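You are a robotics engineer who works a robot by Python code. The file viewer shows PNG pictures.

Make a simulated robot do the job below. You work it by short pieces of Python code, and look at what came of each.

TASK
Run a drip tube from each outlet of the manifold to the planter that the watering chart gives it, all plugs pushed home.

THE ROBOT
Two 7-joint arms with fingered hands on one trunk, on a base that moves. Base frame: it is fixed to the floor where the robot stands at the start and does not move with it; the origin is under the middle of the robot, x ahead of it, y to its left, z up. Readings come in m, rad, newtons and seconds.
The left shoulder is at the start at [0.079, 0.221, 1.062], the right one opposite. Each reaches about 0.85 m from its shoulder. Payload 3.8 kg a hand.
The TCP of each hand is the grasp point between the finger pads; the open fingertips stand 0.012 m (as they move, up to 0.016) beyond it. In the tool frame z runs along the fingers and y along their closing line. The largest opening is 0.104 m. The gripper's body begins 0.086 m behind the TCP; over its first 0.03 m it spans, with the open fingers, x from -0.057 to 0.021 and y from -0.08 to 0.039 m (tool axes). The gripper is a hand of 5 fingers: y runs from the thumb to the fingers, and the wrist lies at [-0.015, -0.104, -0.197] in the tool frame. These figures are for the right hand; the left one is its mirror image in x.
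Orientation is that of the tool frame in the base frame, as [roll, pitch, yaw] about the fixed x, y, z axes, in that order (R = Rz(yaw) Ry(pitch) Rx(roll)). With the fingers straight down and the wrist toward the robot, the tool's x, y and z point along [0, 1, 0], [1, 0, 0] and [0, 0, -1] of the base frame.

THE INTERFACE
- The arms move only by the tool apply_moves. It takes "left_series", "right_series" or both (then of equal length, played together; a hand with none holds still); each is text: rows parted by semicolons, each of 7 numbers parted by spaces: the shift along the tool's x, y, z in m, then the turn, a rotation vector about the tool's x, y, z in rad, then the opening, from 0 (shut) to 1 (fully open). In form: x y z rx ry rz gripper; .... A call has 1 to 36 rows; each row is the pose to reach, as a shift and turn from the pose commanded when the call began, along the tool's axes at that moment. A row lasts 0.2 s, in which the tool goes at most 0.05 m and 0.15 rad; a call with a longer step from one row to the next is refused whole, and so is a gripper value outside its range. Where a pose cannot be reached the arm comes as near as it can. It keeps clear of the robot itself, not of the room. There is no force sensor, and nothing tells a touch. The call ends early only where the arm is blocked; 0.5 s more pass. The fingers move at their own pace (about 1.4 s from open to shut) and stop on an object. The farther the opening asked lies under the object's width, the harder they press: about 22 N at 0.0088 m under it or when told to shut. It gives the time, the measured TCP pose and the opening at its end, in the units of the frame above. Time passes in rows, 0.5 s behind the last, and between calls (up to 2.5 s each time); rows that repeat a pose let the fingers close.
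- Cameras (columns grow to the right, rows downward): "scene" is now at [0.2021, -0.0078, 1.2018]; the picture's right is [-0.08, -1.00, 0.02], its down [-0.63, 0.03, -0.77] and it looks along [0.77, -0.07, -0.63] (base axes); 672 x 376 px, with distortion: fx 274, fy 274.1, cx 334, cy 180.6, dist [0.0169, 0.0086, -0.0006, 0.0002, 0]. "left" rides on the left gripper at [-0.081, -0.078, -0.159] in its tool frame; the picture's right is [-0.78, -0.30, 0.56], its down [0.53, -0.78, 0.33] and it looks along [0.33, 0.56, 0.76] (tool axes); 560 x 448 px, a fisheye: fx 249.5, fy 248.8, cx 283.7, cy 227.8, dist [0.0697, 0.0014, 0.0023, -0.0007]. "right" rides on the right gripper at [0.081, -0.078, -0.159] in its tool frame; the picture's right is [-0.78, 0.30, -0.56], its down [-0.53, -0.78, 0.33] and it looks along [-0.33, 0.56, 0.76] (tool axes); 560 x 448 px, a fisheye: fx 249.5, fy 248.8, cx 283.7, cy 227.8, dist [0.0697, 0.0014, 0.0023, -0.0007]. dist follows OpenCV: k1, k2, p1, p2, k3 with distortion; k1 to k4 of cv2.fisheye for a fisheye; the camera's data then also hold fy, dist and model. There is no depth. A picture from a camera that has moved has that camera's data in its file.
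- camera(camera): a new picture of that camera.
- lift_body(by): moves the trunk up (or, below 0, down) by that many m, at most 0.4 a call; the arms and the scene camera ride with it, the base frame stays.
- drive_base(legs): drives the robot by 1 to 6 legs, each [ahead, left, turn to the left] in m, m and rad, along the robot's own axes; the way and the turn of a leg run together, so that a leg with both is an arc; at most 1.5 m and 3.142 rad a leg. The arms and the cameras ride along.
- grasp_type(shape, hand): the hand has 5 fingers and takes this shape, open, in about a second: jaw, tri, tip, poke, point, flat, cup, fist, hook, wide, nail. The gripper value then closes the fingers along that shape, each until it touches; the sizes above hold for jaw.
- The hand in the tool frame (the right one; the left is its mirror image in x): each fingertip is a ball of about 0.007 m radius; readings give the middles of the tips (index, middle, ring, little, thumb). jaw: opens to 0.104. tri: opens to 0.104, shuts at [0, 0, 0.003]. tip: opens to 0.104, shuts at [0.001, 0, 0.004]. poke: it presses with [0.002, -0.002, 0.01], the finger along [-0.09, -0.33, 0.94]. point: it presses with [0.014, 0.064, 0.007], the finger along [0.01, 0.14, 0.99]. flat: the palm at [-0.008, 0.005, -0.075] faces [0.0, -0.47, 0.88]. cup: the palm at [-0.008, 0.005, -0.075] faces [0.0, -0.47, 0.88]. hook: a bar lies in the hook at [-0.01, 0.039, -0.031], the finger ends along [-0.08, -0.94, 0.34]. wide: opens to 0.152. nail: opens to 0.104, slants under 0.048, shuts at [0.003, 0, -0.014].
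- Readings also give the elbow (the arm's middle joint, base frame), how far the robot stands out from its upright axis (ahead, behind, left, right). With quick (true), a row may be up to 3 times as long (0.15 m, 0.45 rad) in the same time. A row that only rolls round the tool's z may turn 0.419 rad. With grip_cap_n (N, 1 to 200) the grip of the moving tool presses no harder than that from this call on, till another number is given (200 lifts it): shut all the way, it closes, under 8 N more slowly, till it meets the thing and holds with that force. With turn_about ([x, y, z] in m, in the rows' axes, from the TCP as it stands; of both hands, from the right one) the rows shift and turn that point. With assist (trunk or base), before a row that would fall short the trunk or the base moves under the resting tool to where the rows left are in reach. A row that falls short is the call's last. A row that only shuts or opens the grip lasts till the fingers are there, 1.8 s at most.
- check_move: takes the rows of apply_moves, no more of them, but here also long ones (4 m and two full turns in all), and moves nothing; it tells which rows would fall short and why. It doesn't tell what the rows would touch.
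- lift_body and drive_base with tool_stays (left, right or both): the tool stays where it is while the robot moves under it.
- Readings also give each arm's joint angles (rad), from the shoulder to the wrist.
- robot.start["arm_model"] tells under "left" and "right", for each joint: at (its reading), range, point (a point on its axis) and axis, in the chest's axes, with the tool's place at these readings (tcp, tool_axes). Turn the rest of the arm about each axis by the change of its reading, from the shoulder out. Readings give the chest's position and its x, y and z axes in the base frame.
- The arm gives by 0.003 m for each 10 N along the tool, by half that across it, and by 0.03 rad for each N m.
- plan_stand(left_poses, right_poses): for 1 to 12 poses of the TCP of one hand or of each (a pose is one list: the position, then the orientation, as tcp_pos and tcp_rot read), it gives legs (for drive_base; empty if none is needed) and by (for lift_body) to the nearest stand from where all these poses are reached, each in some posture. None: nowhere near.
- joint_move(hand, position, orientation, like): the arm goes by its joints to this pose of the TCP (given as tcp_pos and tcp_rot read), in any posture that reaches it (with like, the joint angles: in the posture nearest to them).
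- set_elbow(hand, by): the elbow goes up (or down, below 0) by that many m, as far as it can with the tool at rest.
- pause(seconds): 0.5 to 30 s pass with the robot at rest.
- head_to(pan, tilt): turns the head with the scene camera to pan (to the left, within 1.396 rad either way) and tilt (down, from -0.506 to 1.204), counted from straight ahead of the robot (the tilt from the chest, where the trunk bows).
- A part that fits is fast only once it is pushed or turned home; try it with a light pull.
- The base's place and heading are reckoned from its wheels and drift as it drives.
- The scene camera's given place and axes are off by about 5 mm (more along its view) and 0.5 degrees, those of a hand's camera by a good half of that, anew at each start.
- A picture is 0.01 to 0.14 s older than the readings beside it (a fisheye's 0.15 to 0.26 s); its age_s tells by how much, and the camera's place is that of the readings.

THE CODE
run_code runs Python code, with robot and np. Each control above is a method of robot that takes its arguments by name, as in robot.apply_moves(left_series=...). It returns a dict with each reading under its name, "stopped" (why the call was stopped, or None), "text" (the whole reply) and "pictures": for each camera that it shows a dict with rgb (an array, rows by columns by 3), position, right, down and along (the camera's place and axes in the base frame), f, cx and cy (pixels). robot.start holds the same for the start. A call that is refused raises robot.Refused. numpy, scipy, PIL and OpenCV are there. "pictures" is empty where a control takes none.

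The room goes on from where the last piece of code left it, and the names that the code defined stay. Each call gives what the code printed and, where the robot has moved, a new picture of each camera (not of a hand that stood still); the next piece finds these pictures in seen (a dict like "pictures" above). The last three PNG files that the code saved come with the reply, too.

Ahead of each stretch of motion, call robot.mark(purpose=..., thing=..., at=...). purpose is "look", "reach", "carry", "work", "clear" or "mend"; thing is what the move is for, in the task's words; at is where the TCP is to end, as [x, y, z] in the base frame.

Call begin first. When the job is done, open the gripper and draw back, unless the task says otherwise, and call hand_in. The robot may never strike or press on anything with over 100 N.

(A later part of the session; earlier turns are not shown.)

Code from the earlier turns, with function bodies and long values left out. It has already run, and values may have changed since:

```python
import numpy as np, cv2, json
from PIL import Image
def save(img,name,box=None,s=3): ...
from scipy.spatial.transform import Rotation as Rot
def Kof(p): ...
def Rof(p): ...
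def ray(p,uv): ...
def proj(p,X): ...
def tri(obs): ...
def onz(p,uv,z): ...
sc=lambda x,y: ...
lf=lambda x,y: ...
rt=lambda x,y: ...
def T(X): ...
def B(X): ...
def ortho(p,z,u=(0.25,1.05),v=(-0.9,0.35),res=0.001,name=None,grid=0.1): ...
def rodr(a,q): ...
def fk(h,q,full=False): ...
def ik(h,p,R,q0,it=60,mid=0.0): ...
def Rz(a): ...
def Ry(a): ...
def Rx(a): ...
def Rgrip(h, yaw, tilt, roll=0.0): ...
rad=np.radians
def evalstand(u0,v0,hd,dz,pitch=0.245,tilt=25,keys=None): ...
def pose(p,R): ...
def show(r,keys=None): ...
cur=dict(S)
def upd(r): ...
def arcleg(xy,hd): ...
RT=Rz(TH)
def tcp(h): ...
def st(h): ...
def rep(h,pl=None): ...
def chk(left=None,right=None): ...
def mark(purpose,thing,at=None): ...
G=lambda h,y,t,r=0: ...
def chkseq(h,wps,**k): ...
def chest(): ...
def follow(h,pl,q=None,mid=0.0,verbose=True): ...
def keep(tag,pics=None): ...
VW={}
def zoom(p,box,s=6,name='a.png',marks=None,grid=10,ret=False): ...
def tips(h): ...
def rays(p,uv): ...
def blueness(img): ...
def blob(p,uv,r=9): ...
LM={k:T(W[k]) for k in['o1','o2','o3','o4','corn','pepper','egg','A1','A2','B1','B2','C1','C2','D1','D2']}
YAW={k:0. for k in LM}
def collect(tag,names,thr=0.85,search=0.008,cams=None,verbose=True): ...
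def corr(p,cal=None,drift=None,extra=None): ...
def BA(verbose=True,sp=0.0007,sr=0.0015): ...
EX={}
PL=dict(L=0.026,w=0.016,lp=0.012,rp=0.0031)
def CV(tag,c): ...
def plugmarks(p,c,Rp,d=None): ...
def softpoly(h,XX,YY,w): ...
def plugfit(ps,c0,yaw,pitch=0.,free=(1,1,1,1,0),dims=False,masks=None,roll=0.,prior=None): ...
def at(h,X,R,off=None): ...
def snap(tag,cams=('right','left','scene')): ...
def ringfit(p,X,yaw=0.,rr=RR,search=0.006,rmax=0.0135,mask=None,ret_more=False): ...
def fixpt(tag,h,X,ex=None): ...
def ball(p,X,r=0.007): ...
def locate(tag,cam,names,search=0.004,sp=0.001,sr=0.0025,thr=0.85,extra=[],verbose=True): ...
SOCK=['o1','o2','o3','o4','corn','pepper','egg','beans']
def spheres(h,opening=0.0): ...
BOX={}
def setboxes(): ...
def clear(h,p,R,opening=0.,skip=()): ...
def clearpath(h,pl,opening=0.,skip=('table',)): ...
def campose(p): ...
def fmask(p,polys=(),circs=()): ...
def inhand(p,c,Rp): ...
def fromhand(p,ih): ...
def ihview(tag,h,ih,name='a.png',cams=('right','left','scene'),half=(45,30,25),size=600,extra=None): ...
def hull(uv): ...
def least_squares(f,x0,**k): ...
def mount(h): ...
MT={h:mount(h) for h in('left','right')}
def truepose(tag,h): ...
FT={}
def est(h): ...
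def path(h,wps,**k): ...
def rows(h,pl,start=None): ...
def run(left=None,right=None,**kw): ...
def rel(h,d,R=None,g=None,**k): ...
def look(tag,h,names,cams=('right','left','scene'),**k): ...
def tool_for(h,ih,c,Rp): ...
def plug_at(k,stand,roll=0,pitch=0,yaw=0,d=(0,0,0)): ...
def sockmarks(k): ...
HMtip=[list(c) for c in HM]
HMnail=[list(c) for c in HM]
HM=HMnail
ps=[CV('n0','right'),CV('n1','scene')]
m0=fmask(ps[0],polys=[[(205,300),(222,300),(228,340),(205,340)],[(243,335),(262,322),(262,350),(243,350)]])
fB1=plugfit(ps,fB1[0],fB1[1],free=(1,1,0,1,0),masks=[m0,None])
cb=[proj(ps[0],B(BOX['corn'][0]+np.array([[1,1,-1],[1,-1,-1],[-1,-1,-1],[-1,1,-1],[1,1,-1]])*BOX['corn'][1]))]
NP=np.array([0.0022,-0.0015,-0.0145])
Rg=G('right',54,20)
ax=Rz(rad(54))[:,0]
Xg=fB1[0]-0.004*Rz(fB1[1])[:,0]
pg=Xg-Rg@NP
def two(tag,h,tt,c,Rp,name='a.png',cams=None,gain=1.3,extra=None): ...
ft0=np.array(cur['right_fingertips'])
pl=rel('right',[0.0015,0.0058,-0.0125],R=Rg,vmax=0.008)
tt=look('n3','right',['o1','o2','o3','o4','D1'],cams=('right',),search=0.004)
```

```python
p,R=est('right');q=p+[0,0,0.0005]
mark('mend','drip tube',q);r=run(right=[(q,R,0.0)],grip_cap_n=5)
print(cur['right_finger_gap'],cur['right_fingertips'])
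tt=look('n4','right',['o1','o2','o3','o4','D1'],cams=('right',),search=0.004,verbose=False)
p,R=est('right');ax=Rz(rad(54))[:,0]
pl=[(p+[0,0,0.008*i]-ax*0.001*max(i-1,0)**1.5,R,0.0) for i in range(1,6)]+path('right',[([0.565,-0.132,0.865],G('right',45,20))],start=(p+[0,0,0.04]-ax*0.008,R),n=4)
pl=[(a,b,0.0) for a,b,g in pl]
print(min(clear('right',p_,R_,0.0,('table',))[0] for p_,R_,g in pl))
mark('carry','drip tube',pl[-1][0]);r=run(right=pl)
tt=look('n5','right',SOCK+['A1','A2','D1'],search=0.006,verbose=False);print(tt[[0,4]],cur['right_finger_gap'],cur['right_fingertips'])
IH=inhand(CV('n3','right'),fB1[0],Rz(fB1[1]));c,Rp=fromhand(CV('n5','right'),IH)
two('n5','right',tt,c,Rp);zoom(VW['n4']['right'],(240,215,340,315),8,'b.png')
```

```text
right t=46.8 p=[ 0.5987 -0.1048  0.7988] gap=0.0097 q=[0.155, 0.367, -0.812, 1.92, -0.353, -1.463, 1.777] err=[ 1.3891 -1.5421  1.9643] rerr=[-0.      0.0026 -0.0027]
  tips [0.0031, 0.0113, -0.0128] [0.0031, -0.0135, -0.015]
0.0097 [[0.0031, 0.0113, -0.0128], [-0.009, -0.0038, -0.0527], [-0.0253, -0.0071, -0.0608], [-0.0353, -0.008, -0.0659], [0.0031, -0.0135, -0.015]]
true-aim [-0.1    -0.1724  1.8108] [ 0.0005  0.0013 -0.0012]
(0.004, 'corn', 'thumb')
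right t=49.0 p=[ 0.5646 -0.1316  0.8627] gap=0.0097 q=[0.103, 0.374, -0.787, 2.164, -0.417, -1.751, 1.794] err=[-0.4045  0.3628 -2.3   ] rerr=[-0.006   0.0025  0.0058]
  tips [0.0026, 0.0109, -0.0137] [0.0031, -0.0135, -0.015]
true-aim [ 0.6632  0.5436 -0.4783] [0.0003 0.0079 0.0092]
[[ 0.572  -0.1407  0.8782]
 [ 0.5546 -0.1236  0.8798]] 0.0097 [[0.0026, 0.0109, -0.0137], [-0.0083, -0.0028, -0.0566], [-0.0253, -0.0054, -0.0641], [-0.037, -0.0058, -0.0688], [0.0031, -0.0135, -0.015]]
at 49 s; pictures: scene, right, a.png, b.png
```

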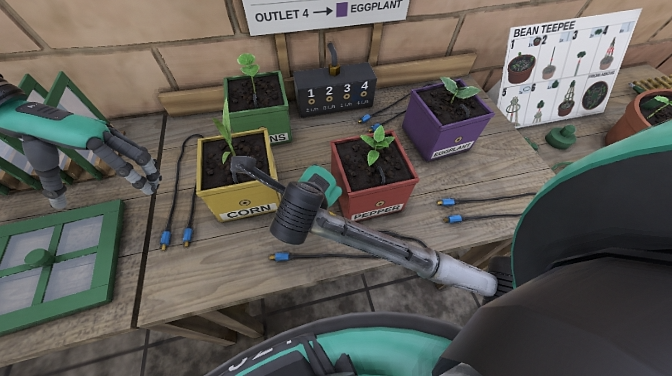

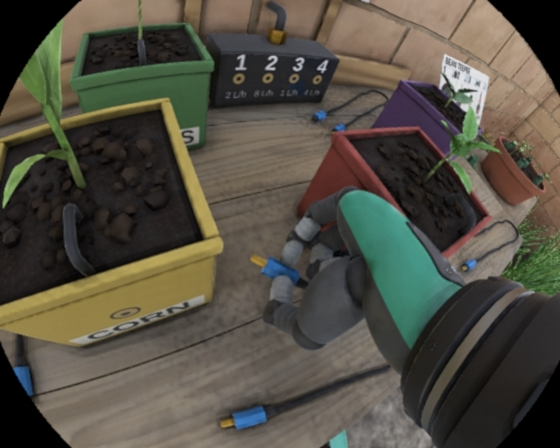

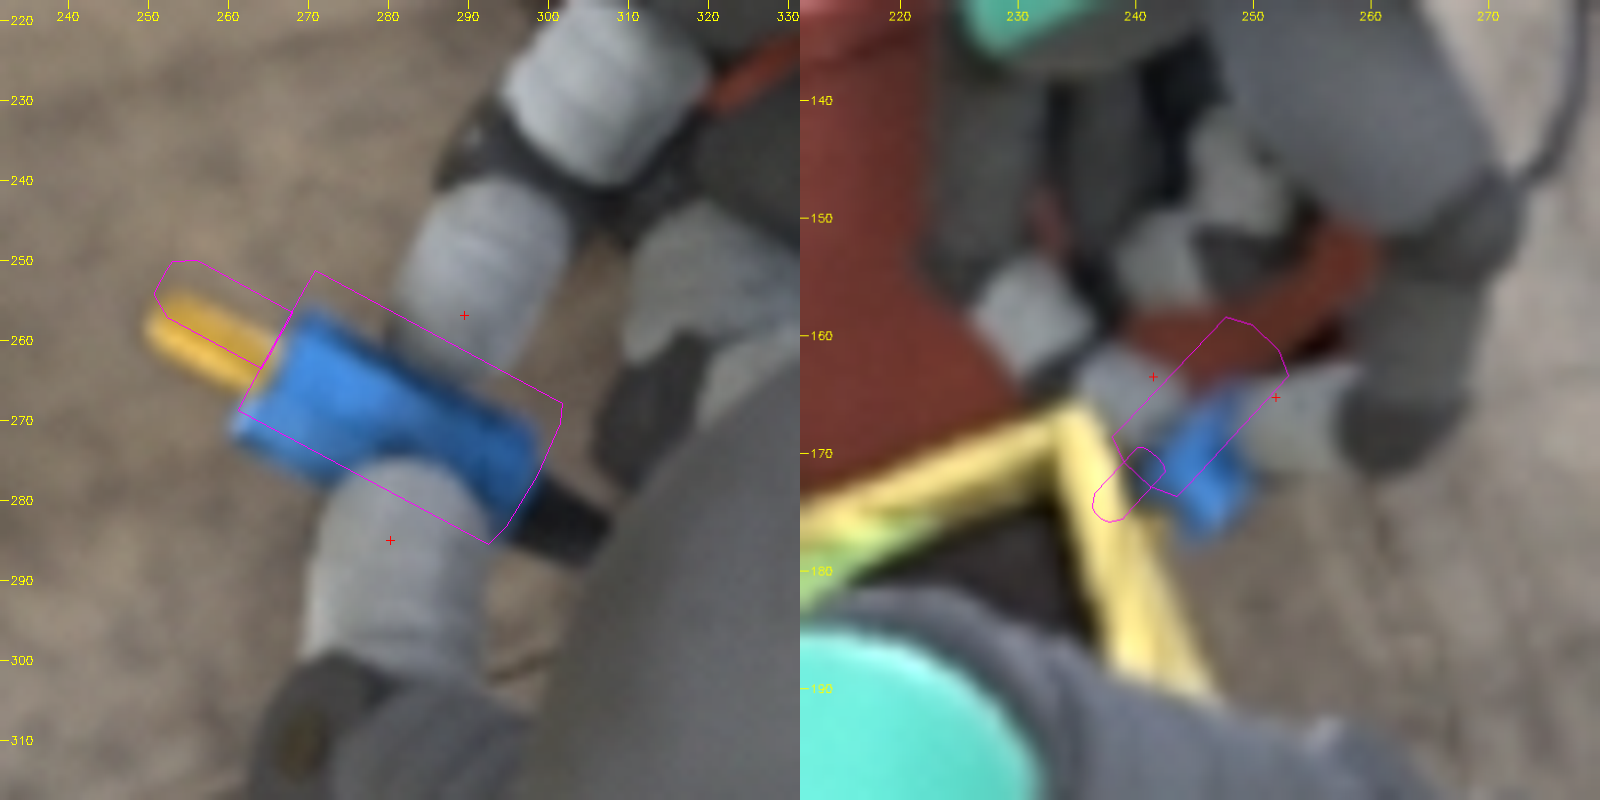

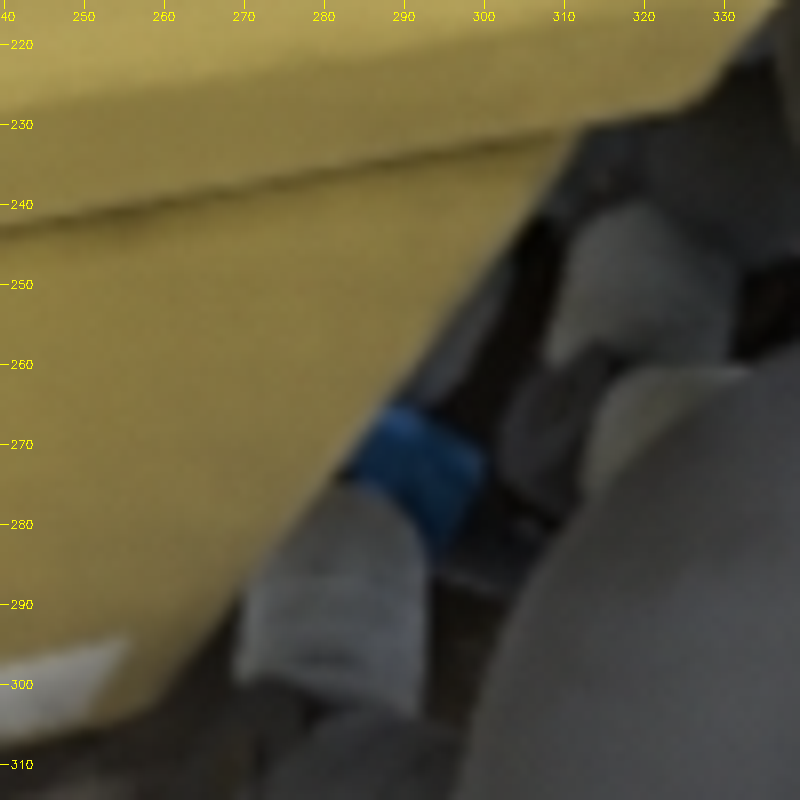

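```python
def nailmask(p,h='right'):
    m=fmask(p,polys=[[(281,262),(284,240),(312,240),(300,264),(292,269)],[(268,300),(269,281),(277,272),(287,272),(295,281),(295,310)],[(303,255),(340,255),(340,330),(297,330),(299,290),(303,280)]]);return m
def fitin(tag,h,ih,mask,free=(1,1,0,1,0),others=[],masks=[]):
    p=CV(tag,h);c,Rp=fromhand(p,ih);e=Rot.from_matrix(Rp).as_euler('ZYX')
    f=plugfit([p]+[CV(tag,o) for o in others],c,e[0],e[1],free=free,masks=[mask]+masks,roll=e[2]);Rn=Rz(f[1])@Ry(f[2])@Rx(e[2])
    tipc=f[0]+Rn[:,0]*0.025
    print('plug',f[0],'yaw %.1f pitch %.1f rms %.2f'%(np.degrees(f[1]),np.degrees(f[2]),f[4]),'shift',(f[0]-c)*1000,'dyaw %.1f'%np.degrees(f[1]-e[0]),'px c',proj(p,B(f[0])),'tip',proj(p,B(tipc)))
    return inhand(p,f[0],Rn)
c,Rp=fromhand(CV('n5','right'),IH);IH=inhand(CV('n5','right'),c+0.003*Rp[:,1],Rp)
IH=fitin('n5','right',IH,nailmask(VW['n5']['right']))
pt,Rt=tool_for('right',IH,*plug_at('o1',0.015,roll=4))
pl=path('right',[([0.575,-0.147,0.875],Rt)],wmax=0.13)
print(min(clear('right',p_,R_,0.0,('table',))[0] for p_,R_,g in pl));chk(right=pl)
mark('carry','drip tube',pl[-1][0]);r=run(right=pl)
tt=look('n6','right',SOCK+['A1','A2','D1','C2'],search=0.006);print(tt[[0,4]],cur['right_finger_gap'])
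IH6=fitin('n6','right',IH,nailmask(VW['n6']['right']))
two('n6','right',tt,*fromhand(CV('n6','right'),IH6))
```

```text
plug [ 0.5634 -0.129   0.8768] yaw 37.6 pitch 0.5 rms 1.21 shift [-0.8769  0.0116  0.    ] dyaw -1.0 px c [280.5552 272.8135] tip [250.8877 256.149 ]
(0.0074, 'pepperrim', 'little')
every row is in reach
right fingertips at the last pose, as now bent (base frame): [[0.595, -0.045, 0.887], [0.565, -0.043, 0.923], [0.548, -0.046, 0.924], [0.536, -0.05, 0.924], [0.586, -0.022, 0.889]]
right t=51.0 p=[ 0.5749 -0.1482  0.8732] gap=0.0084 q=[0.084, -0.016, -0.614, 1.972, -0.745, -2.012, 2.035] err=[-0.1258 -1.2422 -1.8   ] rerr=[-0.0063 -0.0076 -0.0079]
  tips [0.0039, 0.0101, -0.0121] [0.0022, -0.0145, -0.0147]
n6 right  o1(2.2,-0.5|0.99) o2(2.2,-0.1|0.99) o3(2.2,0.3|0.98) o4(2.1,0.5|0.98) D1(1.3,-0.0)
 ex [-0.0916  1.6922  0.5638 -1.1438 -1.1983  4.3093] res [0.2 0.1 0.1 0.2 0.4]
n6 left  o4(0.5,0.2|0.95) A2(0.5,1.0) D1(0.1,0.6)
 ex [ 0.3156 -0.7557  0.1422 -1.6261 -0.0475  1.1287] res [0.1 0.1 0.3]
n6 scene  o1(0.1,0.0|0.97) o2(0.1,0.0|0.97) o3(0.0,0.0|0.97) o4(0.0,-0.1|0.97) pepper(0.1,0.0|0.86) egg(0.1,-0.1|0.92) A1(0.1,0.1) A2(0.1,-0.0) D1(0.2,-0.1) C2(0.2,-0.3)
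 ex [-0.0366  0.0468 -0.1091  0.558  -0.1323 -0.2531] res [0.  0.  0.1 0.  0.1 0.  0.  0.1 0.2 0.3]
true-aim [ 1.2559  0.6597 -2.9179] [-0.0077 -0.0091 -0.0033]
[[ 0.577  -0.1572  0.8841]
 [ 0.5712 -0.1333  0.8875]] 0.0084
plug [ 0.5756 -0.1431  0.8845] yaw 0.6 pitch -0.5 rms 1.34 shift [-0.115   0.6628  0.    ] dyaw 0.7 px c [280.2989 273.6358] tip [250.3721 257.2991]
at 51 s; pictures: scene, right, a.png
```

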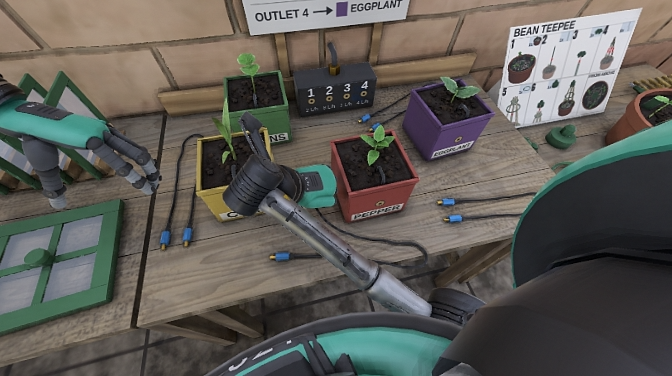

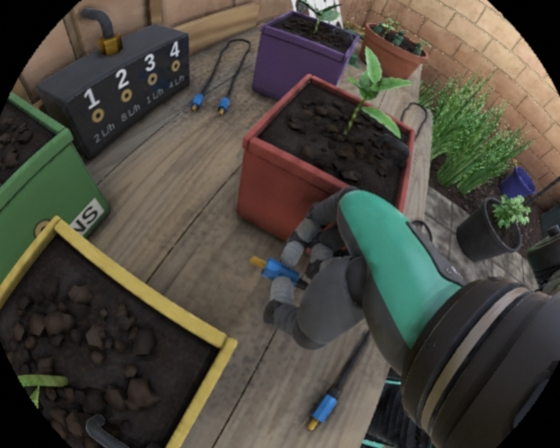

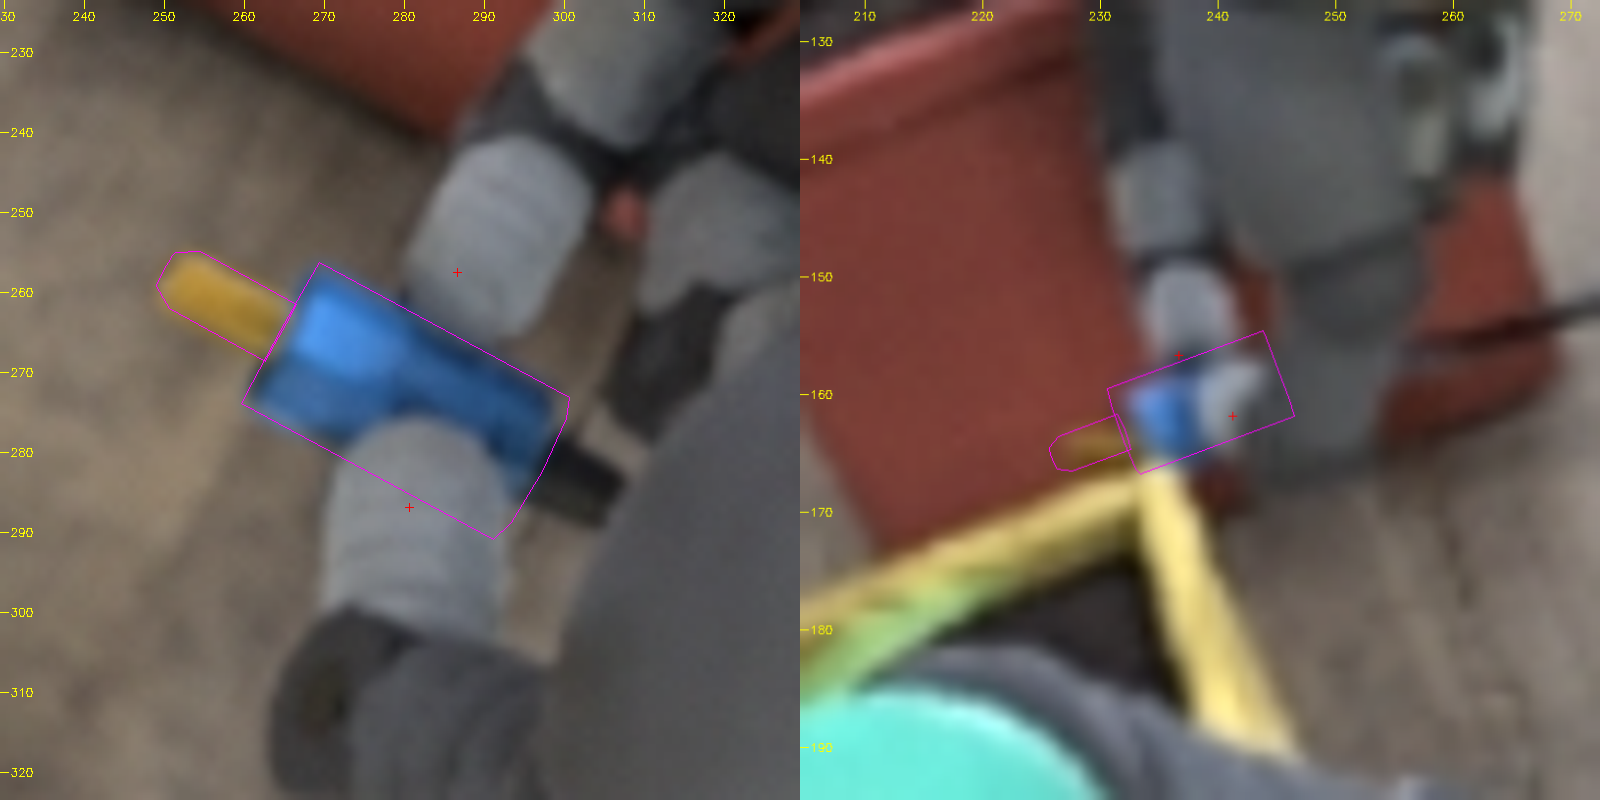

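```python
def plugfit(ps,c0,yaw,pitch=0.,free=(1,1,1,1,0),masks=None,roll=0.,prior=None,dims=False):
    c0=np.array(c0,float);wins=[];ss=3
    for i,p in enumerate(ps):
        hs=plugmarks(p,c0,Rz(yaw)@Ry(pitch)@Rx(roll));u=np.concatenate(hs);x0,y0=np.floor(u.min(0)).astype(int)-5;x1,y1=np.ceil(u.max(0)).astype(int)+6
        XX,YY=np.meshgrid(x0+(np.arange((x1-x0)*ss)+.5)/ss-.5,y0+(np.arange((y1-y0)*ss)+.5)/ss-.5)
        f=p['rgb'][y0:y1,x0:x1].astype(float);sm=f.sum(-1)+60
        y=np.stack([(f[...,2]-f[...,0])/sm*300,(f[...,1]-(f[...,0]+f[...,2])/2)/sm*600,sm/12],-1)
        m=np.ones(y.shape[:2],bool) if masks is None or masks[i] is None else masks[i][y0:y1,x0:x1].copy()
        near=np.maximum(softpoly(hs[0],XX,YY,9.),softpoly(hs[1],XX,YY,9.))[1::ss,1::ss]>0
        wins.append((p,XX,YY,y,m&near))
    fr=np.array(free,bool);base=np.zeros(5)
    def un(z):
        x=base.copy();x[fr]=z;return c0+x[:3]*1e-3,yaw+x[3]/30,pitch+x[4]/30,PL
    def res(z):
        c,yw,pt,d=un(z);Rp=Rz(yw)@Ry(pt)@Rx(roll);r=[]
        for p,XX,YY,y,m in wins:
            hb,hp=plugmarks(p,c,Rp,d);mb=softpoly(hb,XX,YY,1/ss);mp=softpoly(hp,XX,YY,1/ss)
            if (T(p['position'])-c-Rp[:,0]*d['L']/2)@Rp[:,0]>0: mb=mb*(1-mp)
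            else: mp=mp*(1-mb)
            sg=(0.45 if p['cam']=='scene' else 0.75)*ss
            dn=lambda a:cv2.resize(cv2.GaussianBlur(a,(0,0),sg),y.shape[1::-1],interpolation=cv2.INTER_AREA)[m]
            M=np.c_[dn(mb),dn(mp),np.ones(m.sum())];co=np.linalg.lstsq(M,y[m],rcond=None)[0];r.append(((y[m]-M@co)/10).ravel())
        if prior is not None: r.append(prior(c,Rp))
        return np.concatenate(r)
    s=least_squares(res,base[fr],jac='3-point',max_nfev=15,xtol=1e-4,ftol=1e-5)
    return un(s.x)+(np.sqrt(2*s.cost/len(s.fun)),)
ML=fmask(VW['n6']['left'],polys=[[(238,140),(232,150),(232,156),(238,157),(238,175),(270,175),(270,140)],[(215,172),(232,167),(240,166),(240,180),(215,180)]])
IH6=fitin('n6','right',IH6,nailmask(VW['n6']['right']))
IHj=fitin('n6','right',IH6,nailmask(VW['n6']['right']),free=(1,1,1,1,1),others=['left'],masks=[ML])
IHk=fitin('n6','right',IH6,nailmask(VW['n6']['right']),free=(1,1,1,1,0),others=['left'],masks=[ML])
two('n6','right',tt,*fromhand(CV('n6','right'),IHj))
ortho(CV('n6','scene'),0.805,u=(0.35,0.72),v=(-0.5,0.05),res=0.0005,name='b.png',grid=0.05)
```

```text
plug [ 0.5756 -0.1431  0.8845] yaw 0.8 pitch -0.5 rms 0.74 shift [-0.0725  0.0441  0.    ] dyaw 0.2 px c [280.3594 273.733 ] tip [250.3696 257.4953]
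plug [ 0.5756 -0.1445  0.8811] yaw 2.7 pitch -4.1 rms 0.76 shift [ 0.0517 -1.4457 -3.4554] dyaw 2.0 px c [280.1832 273.411 ] tip [250.5433 257.7672]
plug [ 0.5755 -0.1442  0.8818] yaw 1.3 pitch -0.5 rms 0.77 shift [-0.0448 -1.1528 -2.7446] dyaw 0.5 px c [280.3227 273.5264] tip [250.6623 257.8027]
at 51 s; pictures: a.png, b.png
```

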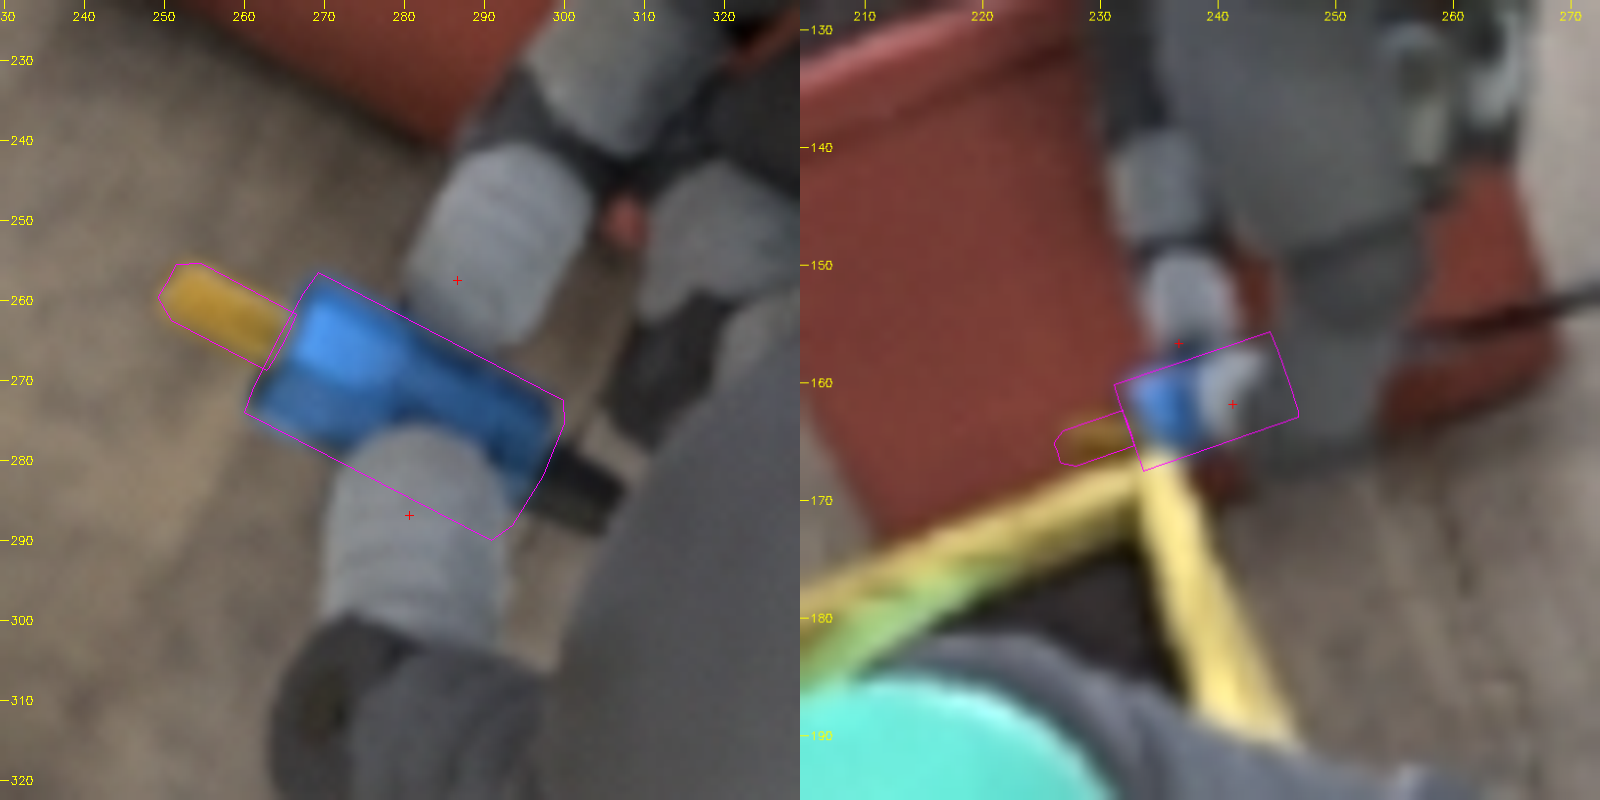

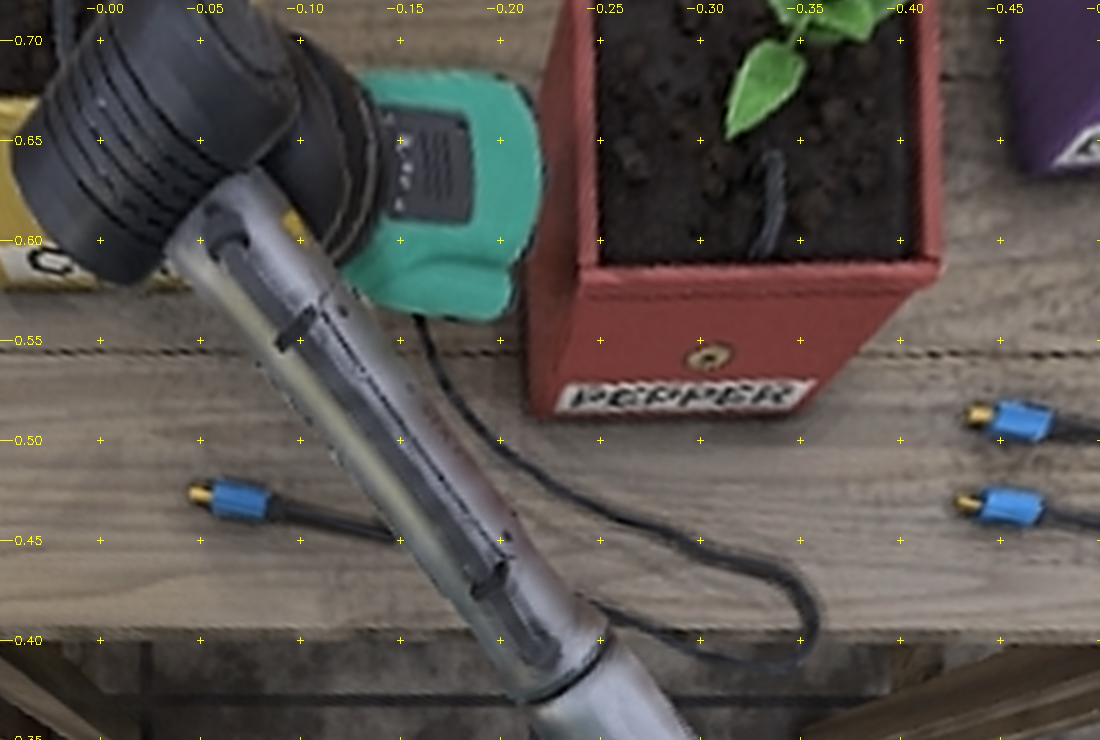

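```python
c,Rp=fromhand(CV('n6','right'),IH6);e=Rot.from_matrix(Rp).as_euler('ZYX')
IH=inhand(CV('n6','right'),c,Rz(e[0]+rad(0.7))@Ry(rad(-2.5))@Rx(e[2]))
pt,Rt=tool_for('right',IH,*plug_at('o1',0.012,roll=8));print(pt,clear('right',pt,Rt)[:3],clear('right',pt+[0.024,0,0],Rt)[:3])
Rl=tool_for('right',IH,*plug_at('o1',0.012,roll=3,yaw=-6))[1]
pl=path('right',[([0.63,-0.145,0.897],Rl),([0.715,-0.152,0.90],Rl),([0.77,-0.19,0.878],Rt),(pt,Rt)],vmax=0.028,smooth=0.02)
clearpath('right',pl);chk(right=pl)
```

```text
[ 0.8272 -0.212   0.8413] [(0.0278, 'beansrim', 'wrist'), (0.028, 'man', 'index'), (0.0309, 'beansplant', 'camera')] [(0.004, 'man', 'index'), (0.0218, 'beansplant', 'wrist'), (0.0268, 'beansrim', 'wrist')]
1 [ 0.582 -0.146  0.875] [(0.0159, 'pepperrim', 'index'), (0.0189, 'pepper', 'index')]
2 [ 0.601 -0.146  0.883] [(0.0157, 'pepperrim', 'index'), (0.0174, 'cornrim', 'thumb')]
3 [ 0.625 -0.145  0.893] [(0.0159, 'pepperrim', 'index'), (0.0171, 'cornrim', 'thumb')]
4 [ 0.649 -0.147  0.897] [(0.0148, 'pepperrim', 'index'), (0.0157, 'cornplant', 'wrist')]
5 [ 0.675 -0.149  0.899] [(0.0171, 'cornplant', 'wrist'), (0.021, 'cornrim', 'thumb')]
6 [ 0.701 -0.151  0.899] [(0.0198, 'cornplant', 'wrist'), (0.0237, 'cornrim', 'thumb')]
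7 [ 0.724 -0.159  0.896] [(0.0276, 'cornplant', 'wrist'), (0.0276, 'pepperrim', 'little')]
8 [ 0.744 -0.172  0.888] [(0.0248, 'pepperrim', 'little'), (0.0297, 'pepper', 'little')]
9 [ 0.764 -0.185  0.88 ] [(0.0184, 'beansrim', 'thumb'), (0.0208, 'beans', 'thumb')]
10 [ 0.785 -0.196  0.868] [(0.0183, 'beansrim', 'thumb'), (0.0206, 'beans', 'thumb')]
11 [ 0.806 -0.204  0.855] [(0.0255, 'beansrim', 'thumb'), (0.0286, 'beans', 'thumb')]
12 [ 0.822 -0.21   0.845] [(0.0303, 'beansrim', 'wrist'), (0.0317, 'beansplant', 'camera')]
13 [ 0.827 -0.212  0.841] [(0.0278, 'beansrim', 'wrist'), (0.028, 'man', 'index')]
every row is in reach
right fingertips at the last pose, as now bent (base frame): [[0.854, -0.062, 0.853], [0.827, -0.062, 0.893], [0.81, -0.066, 0.894], [0.797, -0.069, 0.896], [0.845, -0.04, 0.859]]
at 51 s; pictures: scene
```

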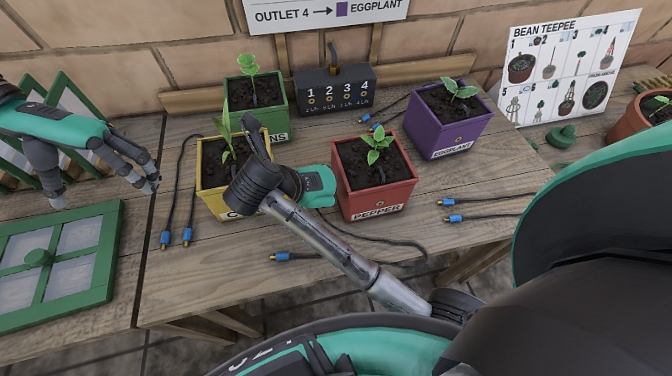

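```python
pt,Rt=tool_for('right',IH,*plug_at('o1',0.02,roll=8))
pl=path('right',[([0.63,-0.145,0.897],Rl),([0.715,-0.152,0.90],Rl),([0.768,-0.192,0.876],Rt),(pt,Rt)],vmax=0.028,smooth=0.02)
mark('carry','drip tube',pl[-1][0]);r=run(right=pl)
snap('i2');FT['i2']={x:np.array(cur[x+'_fingertips']) for x in('left','right')}
p=CV('i2','right');c,Rp=fromhand(p,IH)
zoom(p,(190,110,360,310),6,'a.png',marks=plugmarks(p,c,Rp)+sum([sockmarks(k)(p) for k in SOCK[:4]],[]))
```

```text
right t=54.0 p=[ 0.8175 -0.2149  0.8406] gap=0.0082 q=[0.721, 0.033, -0.319, 1.059, -0.354, -1.581, 2.002] err=[-1.7747 -2.884  -0.7226] rerr=[ 0.0011 -0.0006 -0.0085]
  tips [0.0021, 0.0102, -0.0145] [0.0031, -0.0141, -0.0148]
at 54 s; pictures: scene, right, a.png
```

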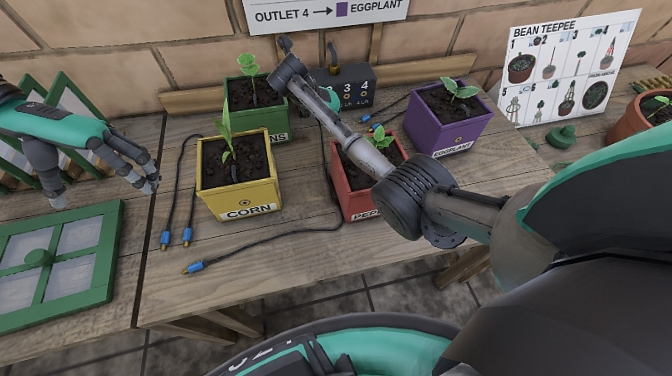

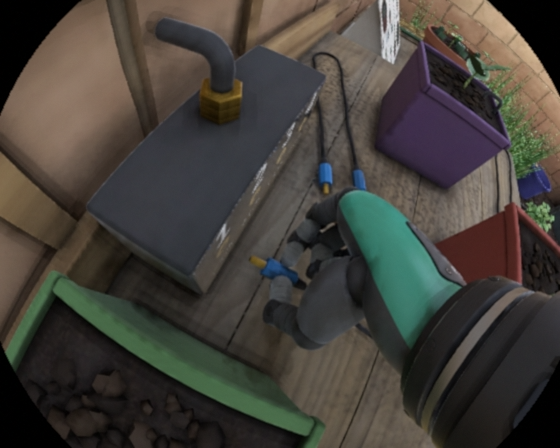

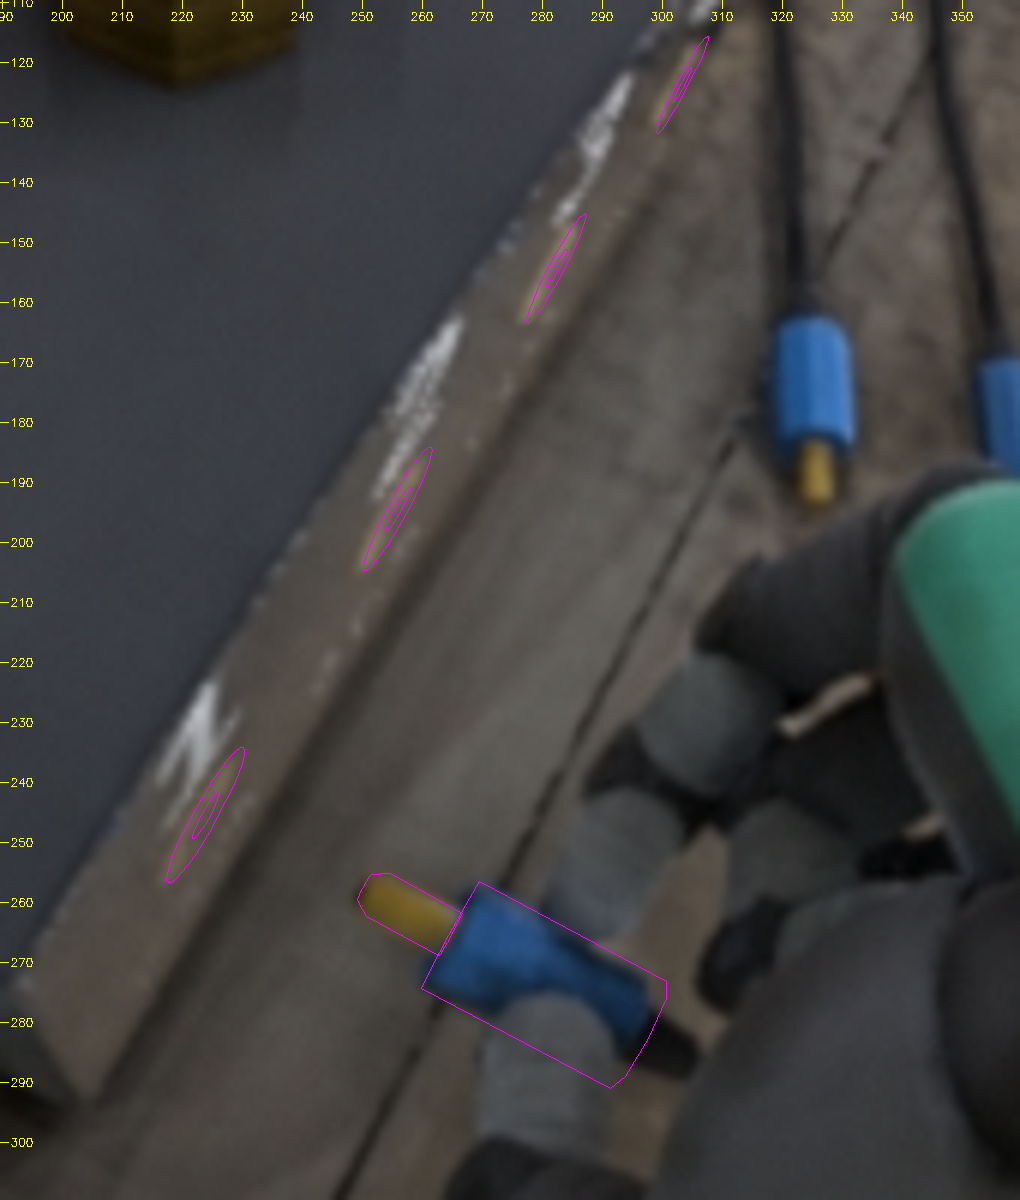

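```python
def face(p,k,a=(-0.03,0.03),b=(-0.03,0.05),res=0.0002,off=0.):
    aa=np.arange(a[1],a[0],-res);bb=np.arange(b[1],b[0],-res);A,Bz=np.meshgrid(aa,bb)
    X=LM[k]+np.c_[np.full(A.size,off),A.ravel(),Bz.ravel()]@Rz(YAW[k]).T
    m=proj(p,B(X)).reshape(A.shape+(2,)).astype(np.float32);return cv2.remap(p['rgb'],m[...,0],m[...,1],cv2.INTER_CUBIC)
def stretch(im,lo=1,hi=99.5):
    a,b=np.percentile(im,[lo,hi]);return np.clip((im.astype(float)-a)/(b-a)*255,0,255).astype(np.uint8)
ims=[face(CV(t,'right'),'o1',a=(-0.19,0.04),b=(-0.055,0.065),res=0.00025) for t in('n6','n2','i2')]
for im in ims:
    for k in SOCK[:4]: cv2.drawMarker(im,(int((0.04-(LM[k][1]-LM['o1'][1]))/0.00025),int(0.065/0.00025)),(255,0,0),cv2.MARKER_CROSS,7,1)
Image.fromarray(np.vstack([stretch(i) for i in ims])).save('a.png')
p=VW['i2']['right'];f=p['rgb'].astype(float);g=cv2.GaussianBlur((f[...,0]-f[...,2]),(0,0),0.7)
Image.fromarray(np.hstack([zoom(dict(p,rgb=np.dstack([np.clip((g-2)*10,0,255).astype(np.uint8)]*3)),(195,160,305,290),7,ret=True),zoom(dict(p,rgb=np.clip((f-45)*5,0,255).astype(np.uint8)),(195,160,305,290),7,ret=True)])).save('b.png')
```

```text
at 54 s; pictures: a.png, b.png
```

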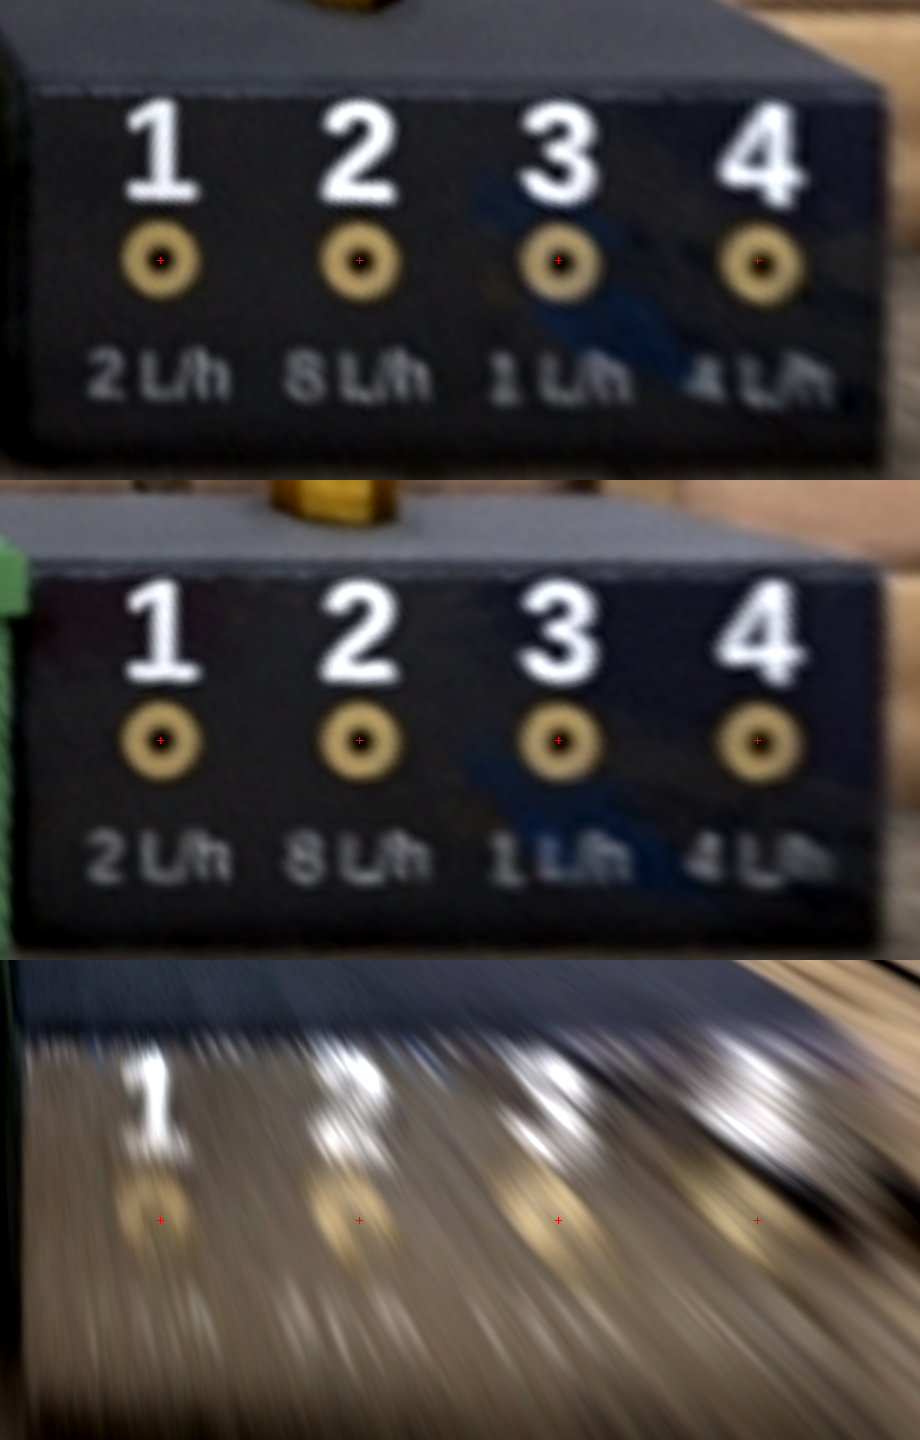

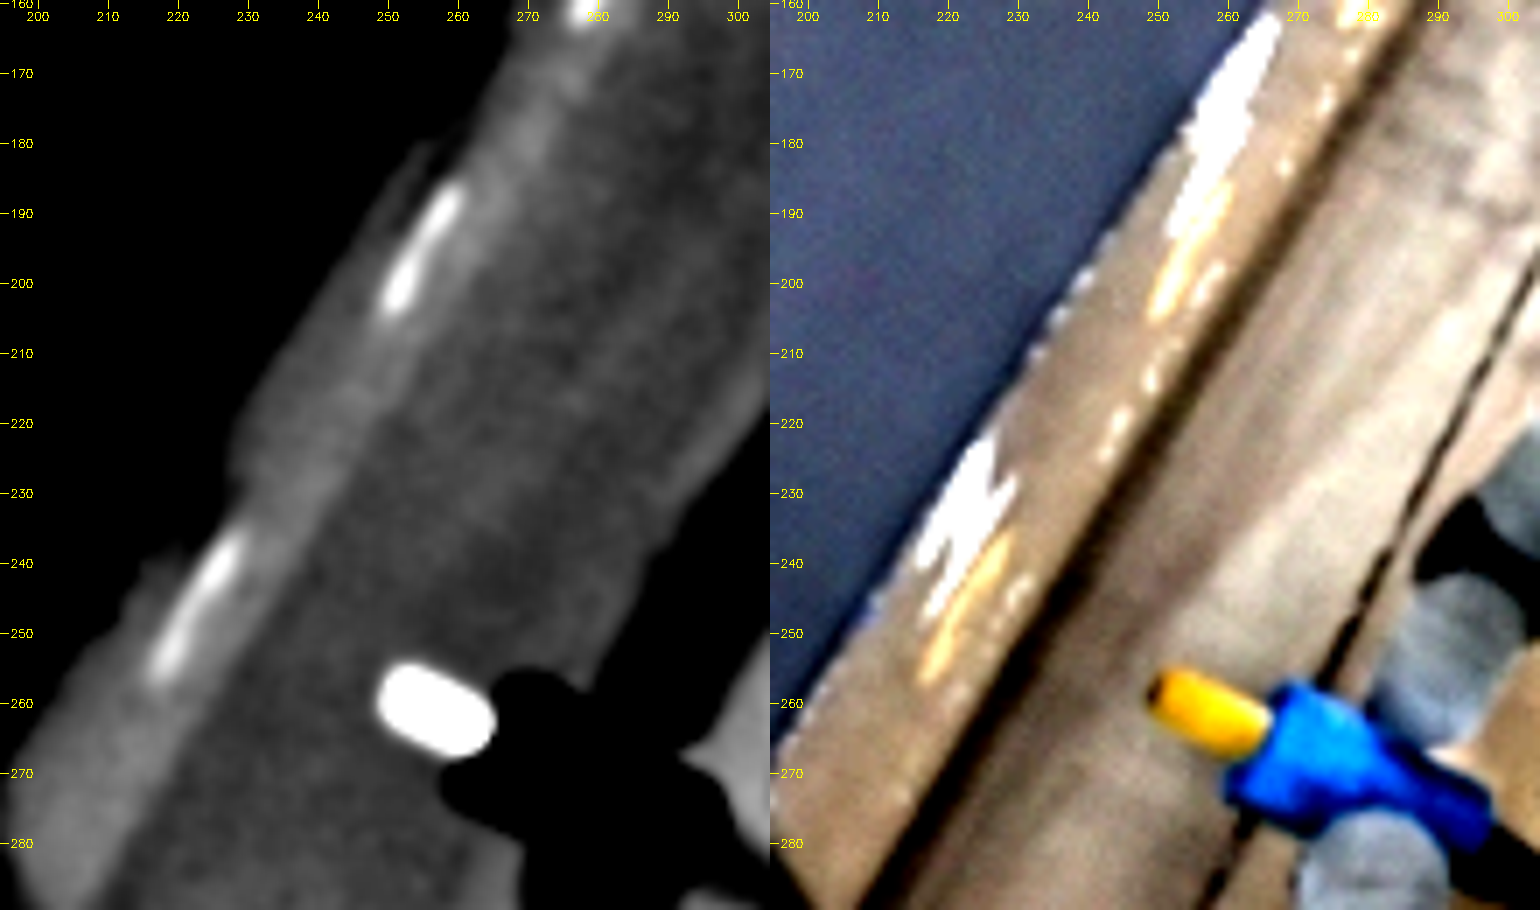

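```python
def chromaring(p,k,search=4):
    t=np.linspace(0,2*np.pi,40);circ=lambda r:proj(p,B(LM[k]+r*np.c_[np.zeros(40),np.cos(t),np.sin(t)]@Rz(YAW[k]).T))
    ho,hi=hull(circ(0.0094)),hull(circ(0.0033));u0=proj(p,B(LM[k]));x0,y0=np.floor(ho.min(0)).astype(int)-search-4;x1,y1=np.ceil(ho.max(0)).astype(int)+search+5;ss=3
    XX,YY=np.meshgrid(x0+(np.arange((x1-x0)*ss)+.5)/ss-.5,y0+(np.arange((y1-y0)*ss)+.5)/ss-.5)
    f=p['rgb'][y0:y1,x0:x1].astype(float);y=f[...,0]-f[...,2];gx,gy=XX[1::ss,1::ss]-u0[0],YY[1::ss,1::ss]-u0[1]
    M0=cv2.GaussianBlur(softpoly(ho,XX,YY,1/ss)-softpoly(hi,XX,YY,1/ss),(0,0),1.0*ss);N0=softpoly(ho,XX,YY,7.)
    def sh(a,d): return cv2.resize(cv2.warpAffine(a,np.array([[1,0,d[0]*ss],[0,1,d[1]*ss]],float),a.shape[::-1]),y.shape[::-1],interpolation=cv2.INTER_AREA)
    def sc_(d):
        m=sh(N0,d)>0.02;M=np.c_[sh(M0,d)[m],np.ones(m.sum()),gx[m],gy[m]];co=np.linalg.lstsq(M,y[m],rcond=None)[0];c2=np.linalg.lstsq(M[:,1:],y[m],rcond=None)[0]
        return (1-((y[m]-M@co)**2).sum()/((y[m]-M[:,1:]@c2)**2).sum())*np.sign(co[0])
    best=max(((sc_((i,j)),i,j) for i in range(-search,search+1) for j in range(-search,search+1)))
    for s_ in(0.5,0.25,0.12): best=max(((sc_((best[1]+i*s_,best[2]+j*s_)),best[1]+i*s_,best[2]+j*s_) for i in(-1,0,1) for j in(-1,0,1)))
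    return u0+best[1:],best[0]
def pnp(tag,cam,obs,sp=0.001,sr=0.0025,verbose=True):
    X=np.array([LM[o[0]] if isinstance(o[0],str) else o[0] for o in obs])@RT.T;uv=np.array([o[1] for o in obs]);sg=np.array([o[2] for o in obs]);pr=np.array([sp]*3+[sr]*3)
    def f(z):
        p=corr(VW[tag][cam],extra=z*pr);r=[((np.atleast_2d(proj(p,X))-uv)/sg[:,None]).ravel(),z]
        if cam!='scene':
            pp,R=fromhand(p,MT[cam]);p1,R1=VW[tag][cam]['tcp'];r+=[(pp-p1)/0.0014,Rot.from_matrix(R@R1.T).as_rotvec()/0.004]
        return np.concatenate(r)
    s=least_squares(f,np.zeros(6),loss='soft_l1',f_scale=2);EX[(tag,cam)]=s.x*pr
    if verbose: print(tag,cam,'ex',EX[(tag,cam)]*1000,'res',np.round(s.fun[:2*len(obs)].reshape(-1,2)*sg[:,None],1).tolist())
p=CV('i2','right');obs=[]
for k in SOCK[:4]:
    uv,q=chromaring(p,k);print(k,uv,uv-proj(p,B(LM[k])),q)
    if q>0.5: obs.append((k,uv,0.4))
f=plugfit([p],LM['D1'],rad(117),free=(1,1,0,1,0));print(f[0],np.degrees(f[1]),LM['D1']);obs.append(('D1',proj(p,B(f[0])),0.5))
pnp('i2','right',obs)
IH2=fitin('i2','right',IH,nailmask(VW['i2']['right']))
IH3=fitin('i2','right',IH,nailmask(VW['i2']['right']),free=(1,1,0,1,1))
_=fitin('n6','right',IH,nailmask(VW['n6']['right']),free=(1,1,0,1,1))
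ims=[]
for t,g in(('n5',1.3),('n6',1.3),('i2',2.2)):
    q=VW[t]['right'];ims.append(zoom(dict(q,rgb=np.clip(q['rgb']*g,0,255).astype(np.uint8)),(242,240,312,300),9,ret=True))
Image.fromarray(np.hstack(ims)).save('a.png')
```

```text
o1 [222.6094 246.1164] [-1.25  0.75] 0.8530741529069069
o2 [254.6349 195.1809] [-1.25  0.87] 0.912741112073846
o3 [281.0421 154.8726] [-1.25  0.62] 0.9074888171872295
o4 [301.7758 123.7913] [-1.5   0.13] 0.8185154817452402
[ 0.8174 -0.351   0.8089] 113.49652616355313 [ 0.8148 -0.3551  0.8089]
i2 right ex [-0.3854 -0.4954  0.5089 -2.2554  0.3464 -1.5403] res [[-0.1, -0.0], [-0.2, -0.1], [-0.1, 0.1], [0.2, 0.5], [1.9, -0.8]]
plug [ 0.818  -0.2115  0.8533] yaw -3.5 pitch 0.1 rms 0.85 shift [0.4454 0.712  0.    ] dyaw -2.9 px c [279.411  274.2912] tip [250.1854 256.5498]
plug [ 0.8183 -0.2116  0.8533] yaw -0.8 pitch -9.0 rms 0.83 shift [0.7019 0.6527 0.    ] dyaw -0.2 px c [279.1363 274.0595] tip [250.0311 256.4276]
plug [ 0.5756 -0.1431  0.8845] yaw 0.9 pitch -1.1 rms 0.73 shift [0.0658 0.0198 0.    ] dyaw -0.6 px c [280.2689 273.7124] tip [250.2905 257.3989]
at 54 s; pictures: a.png
```

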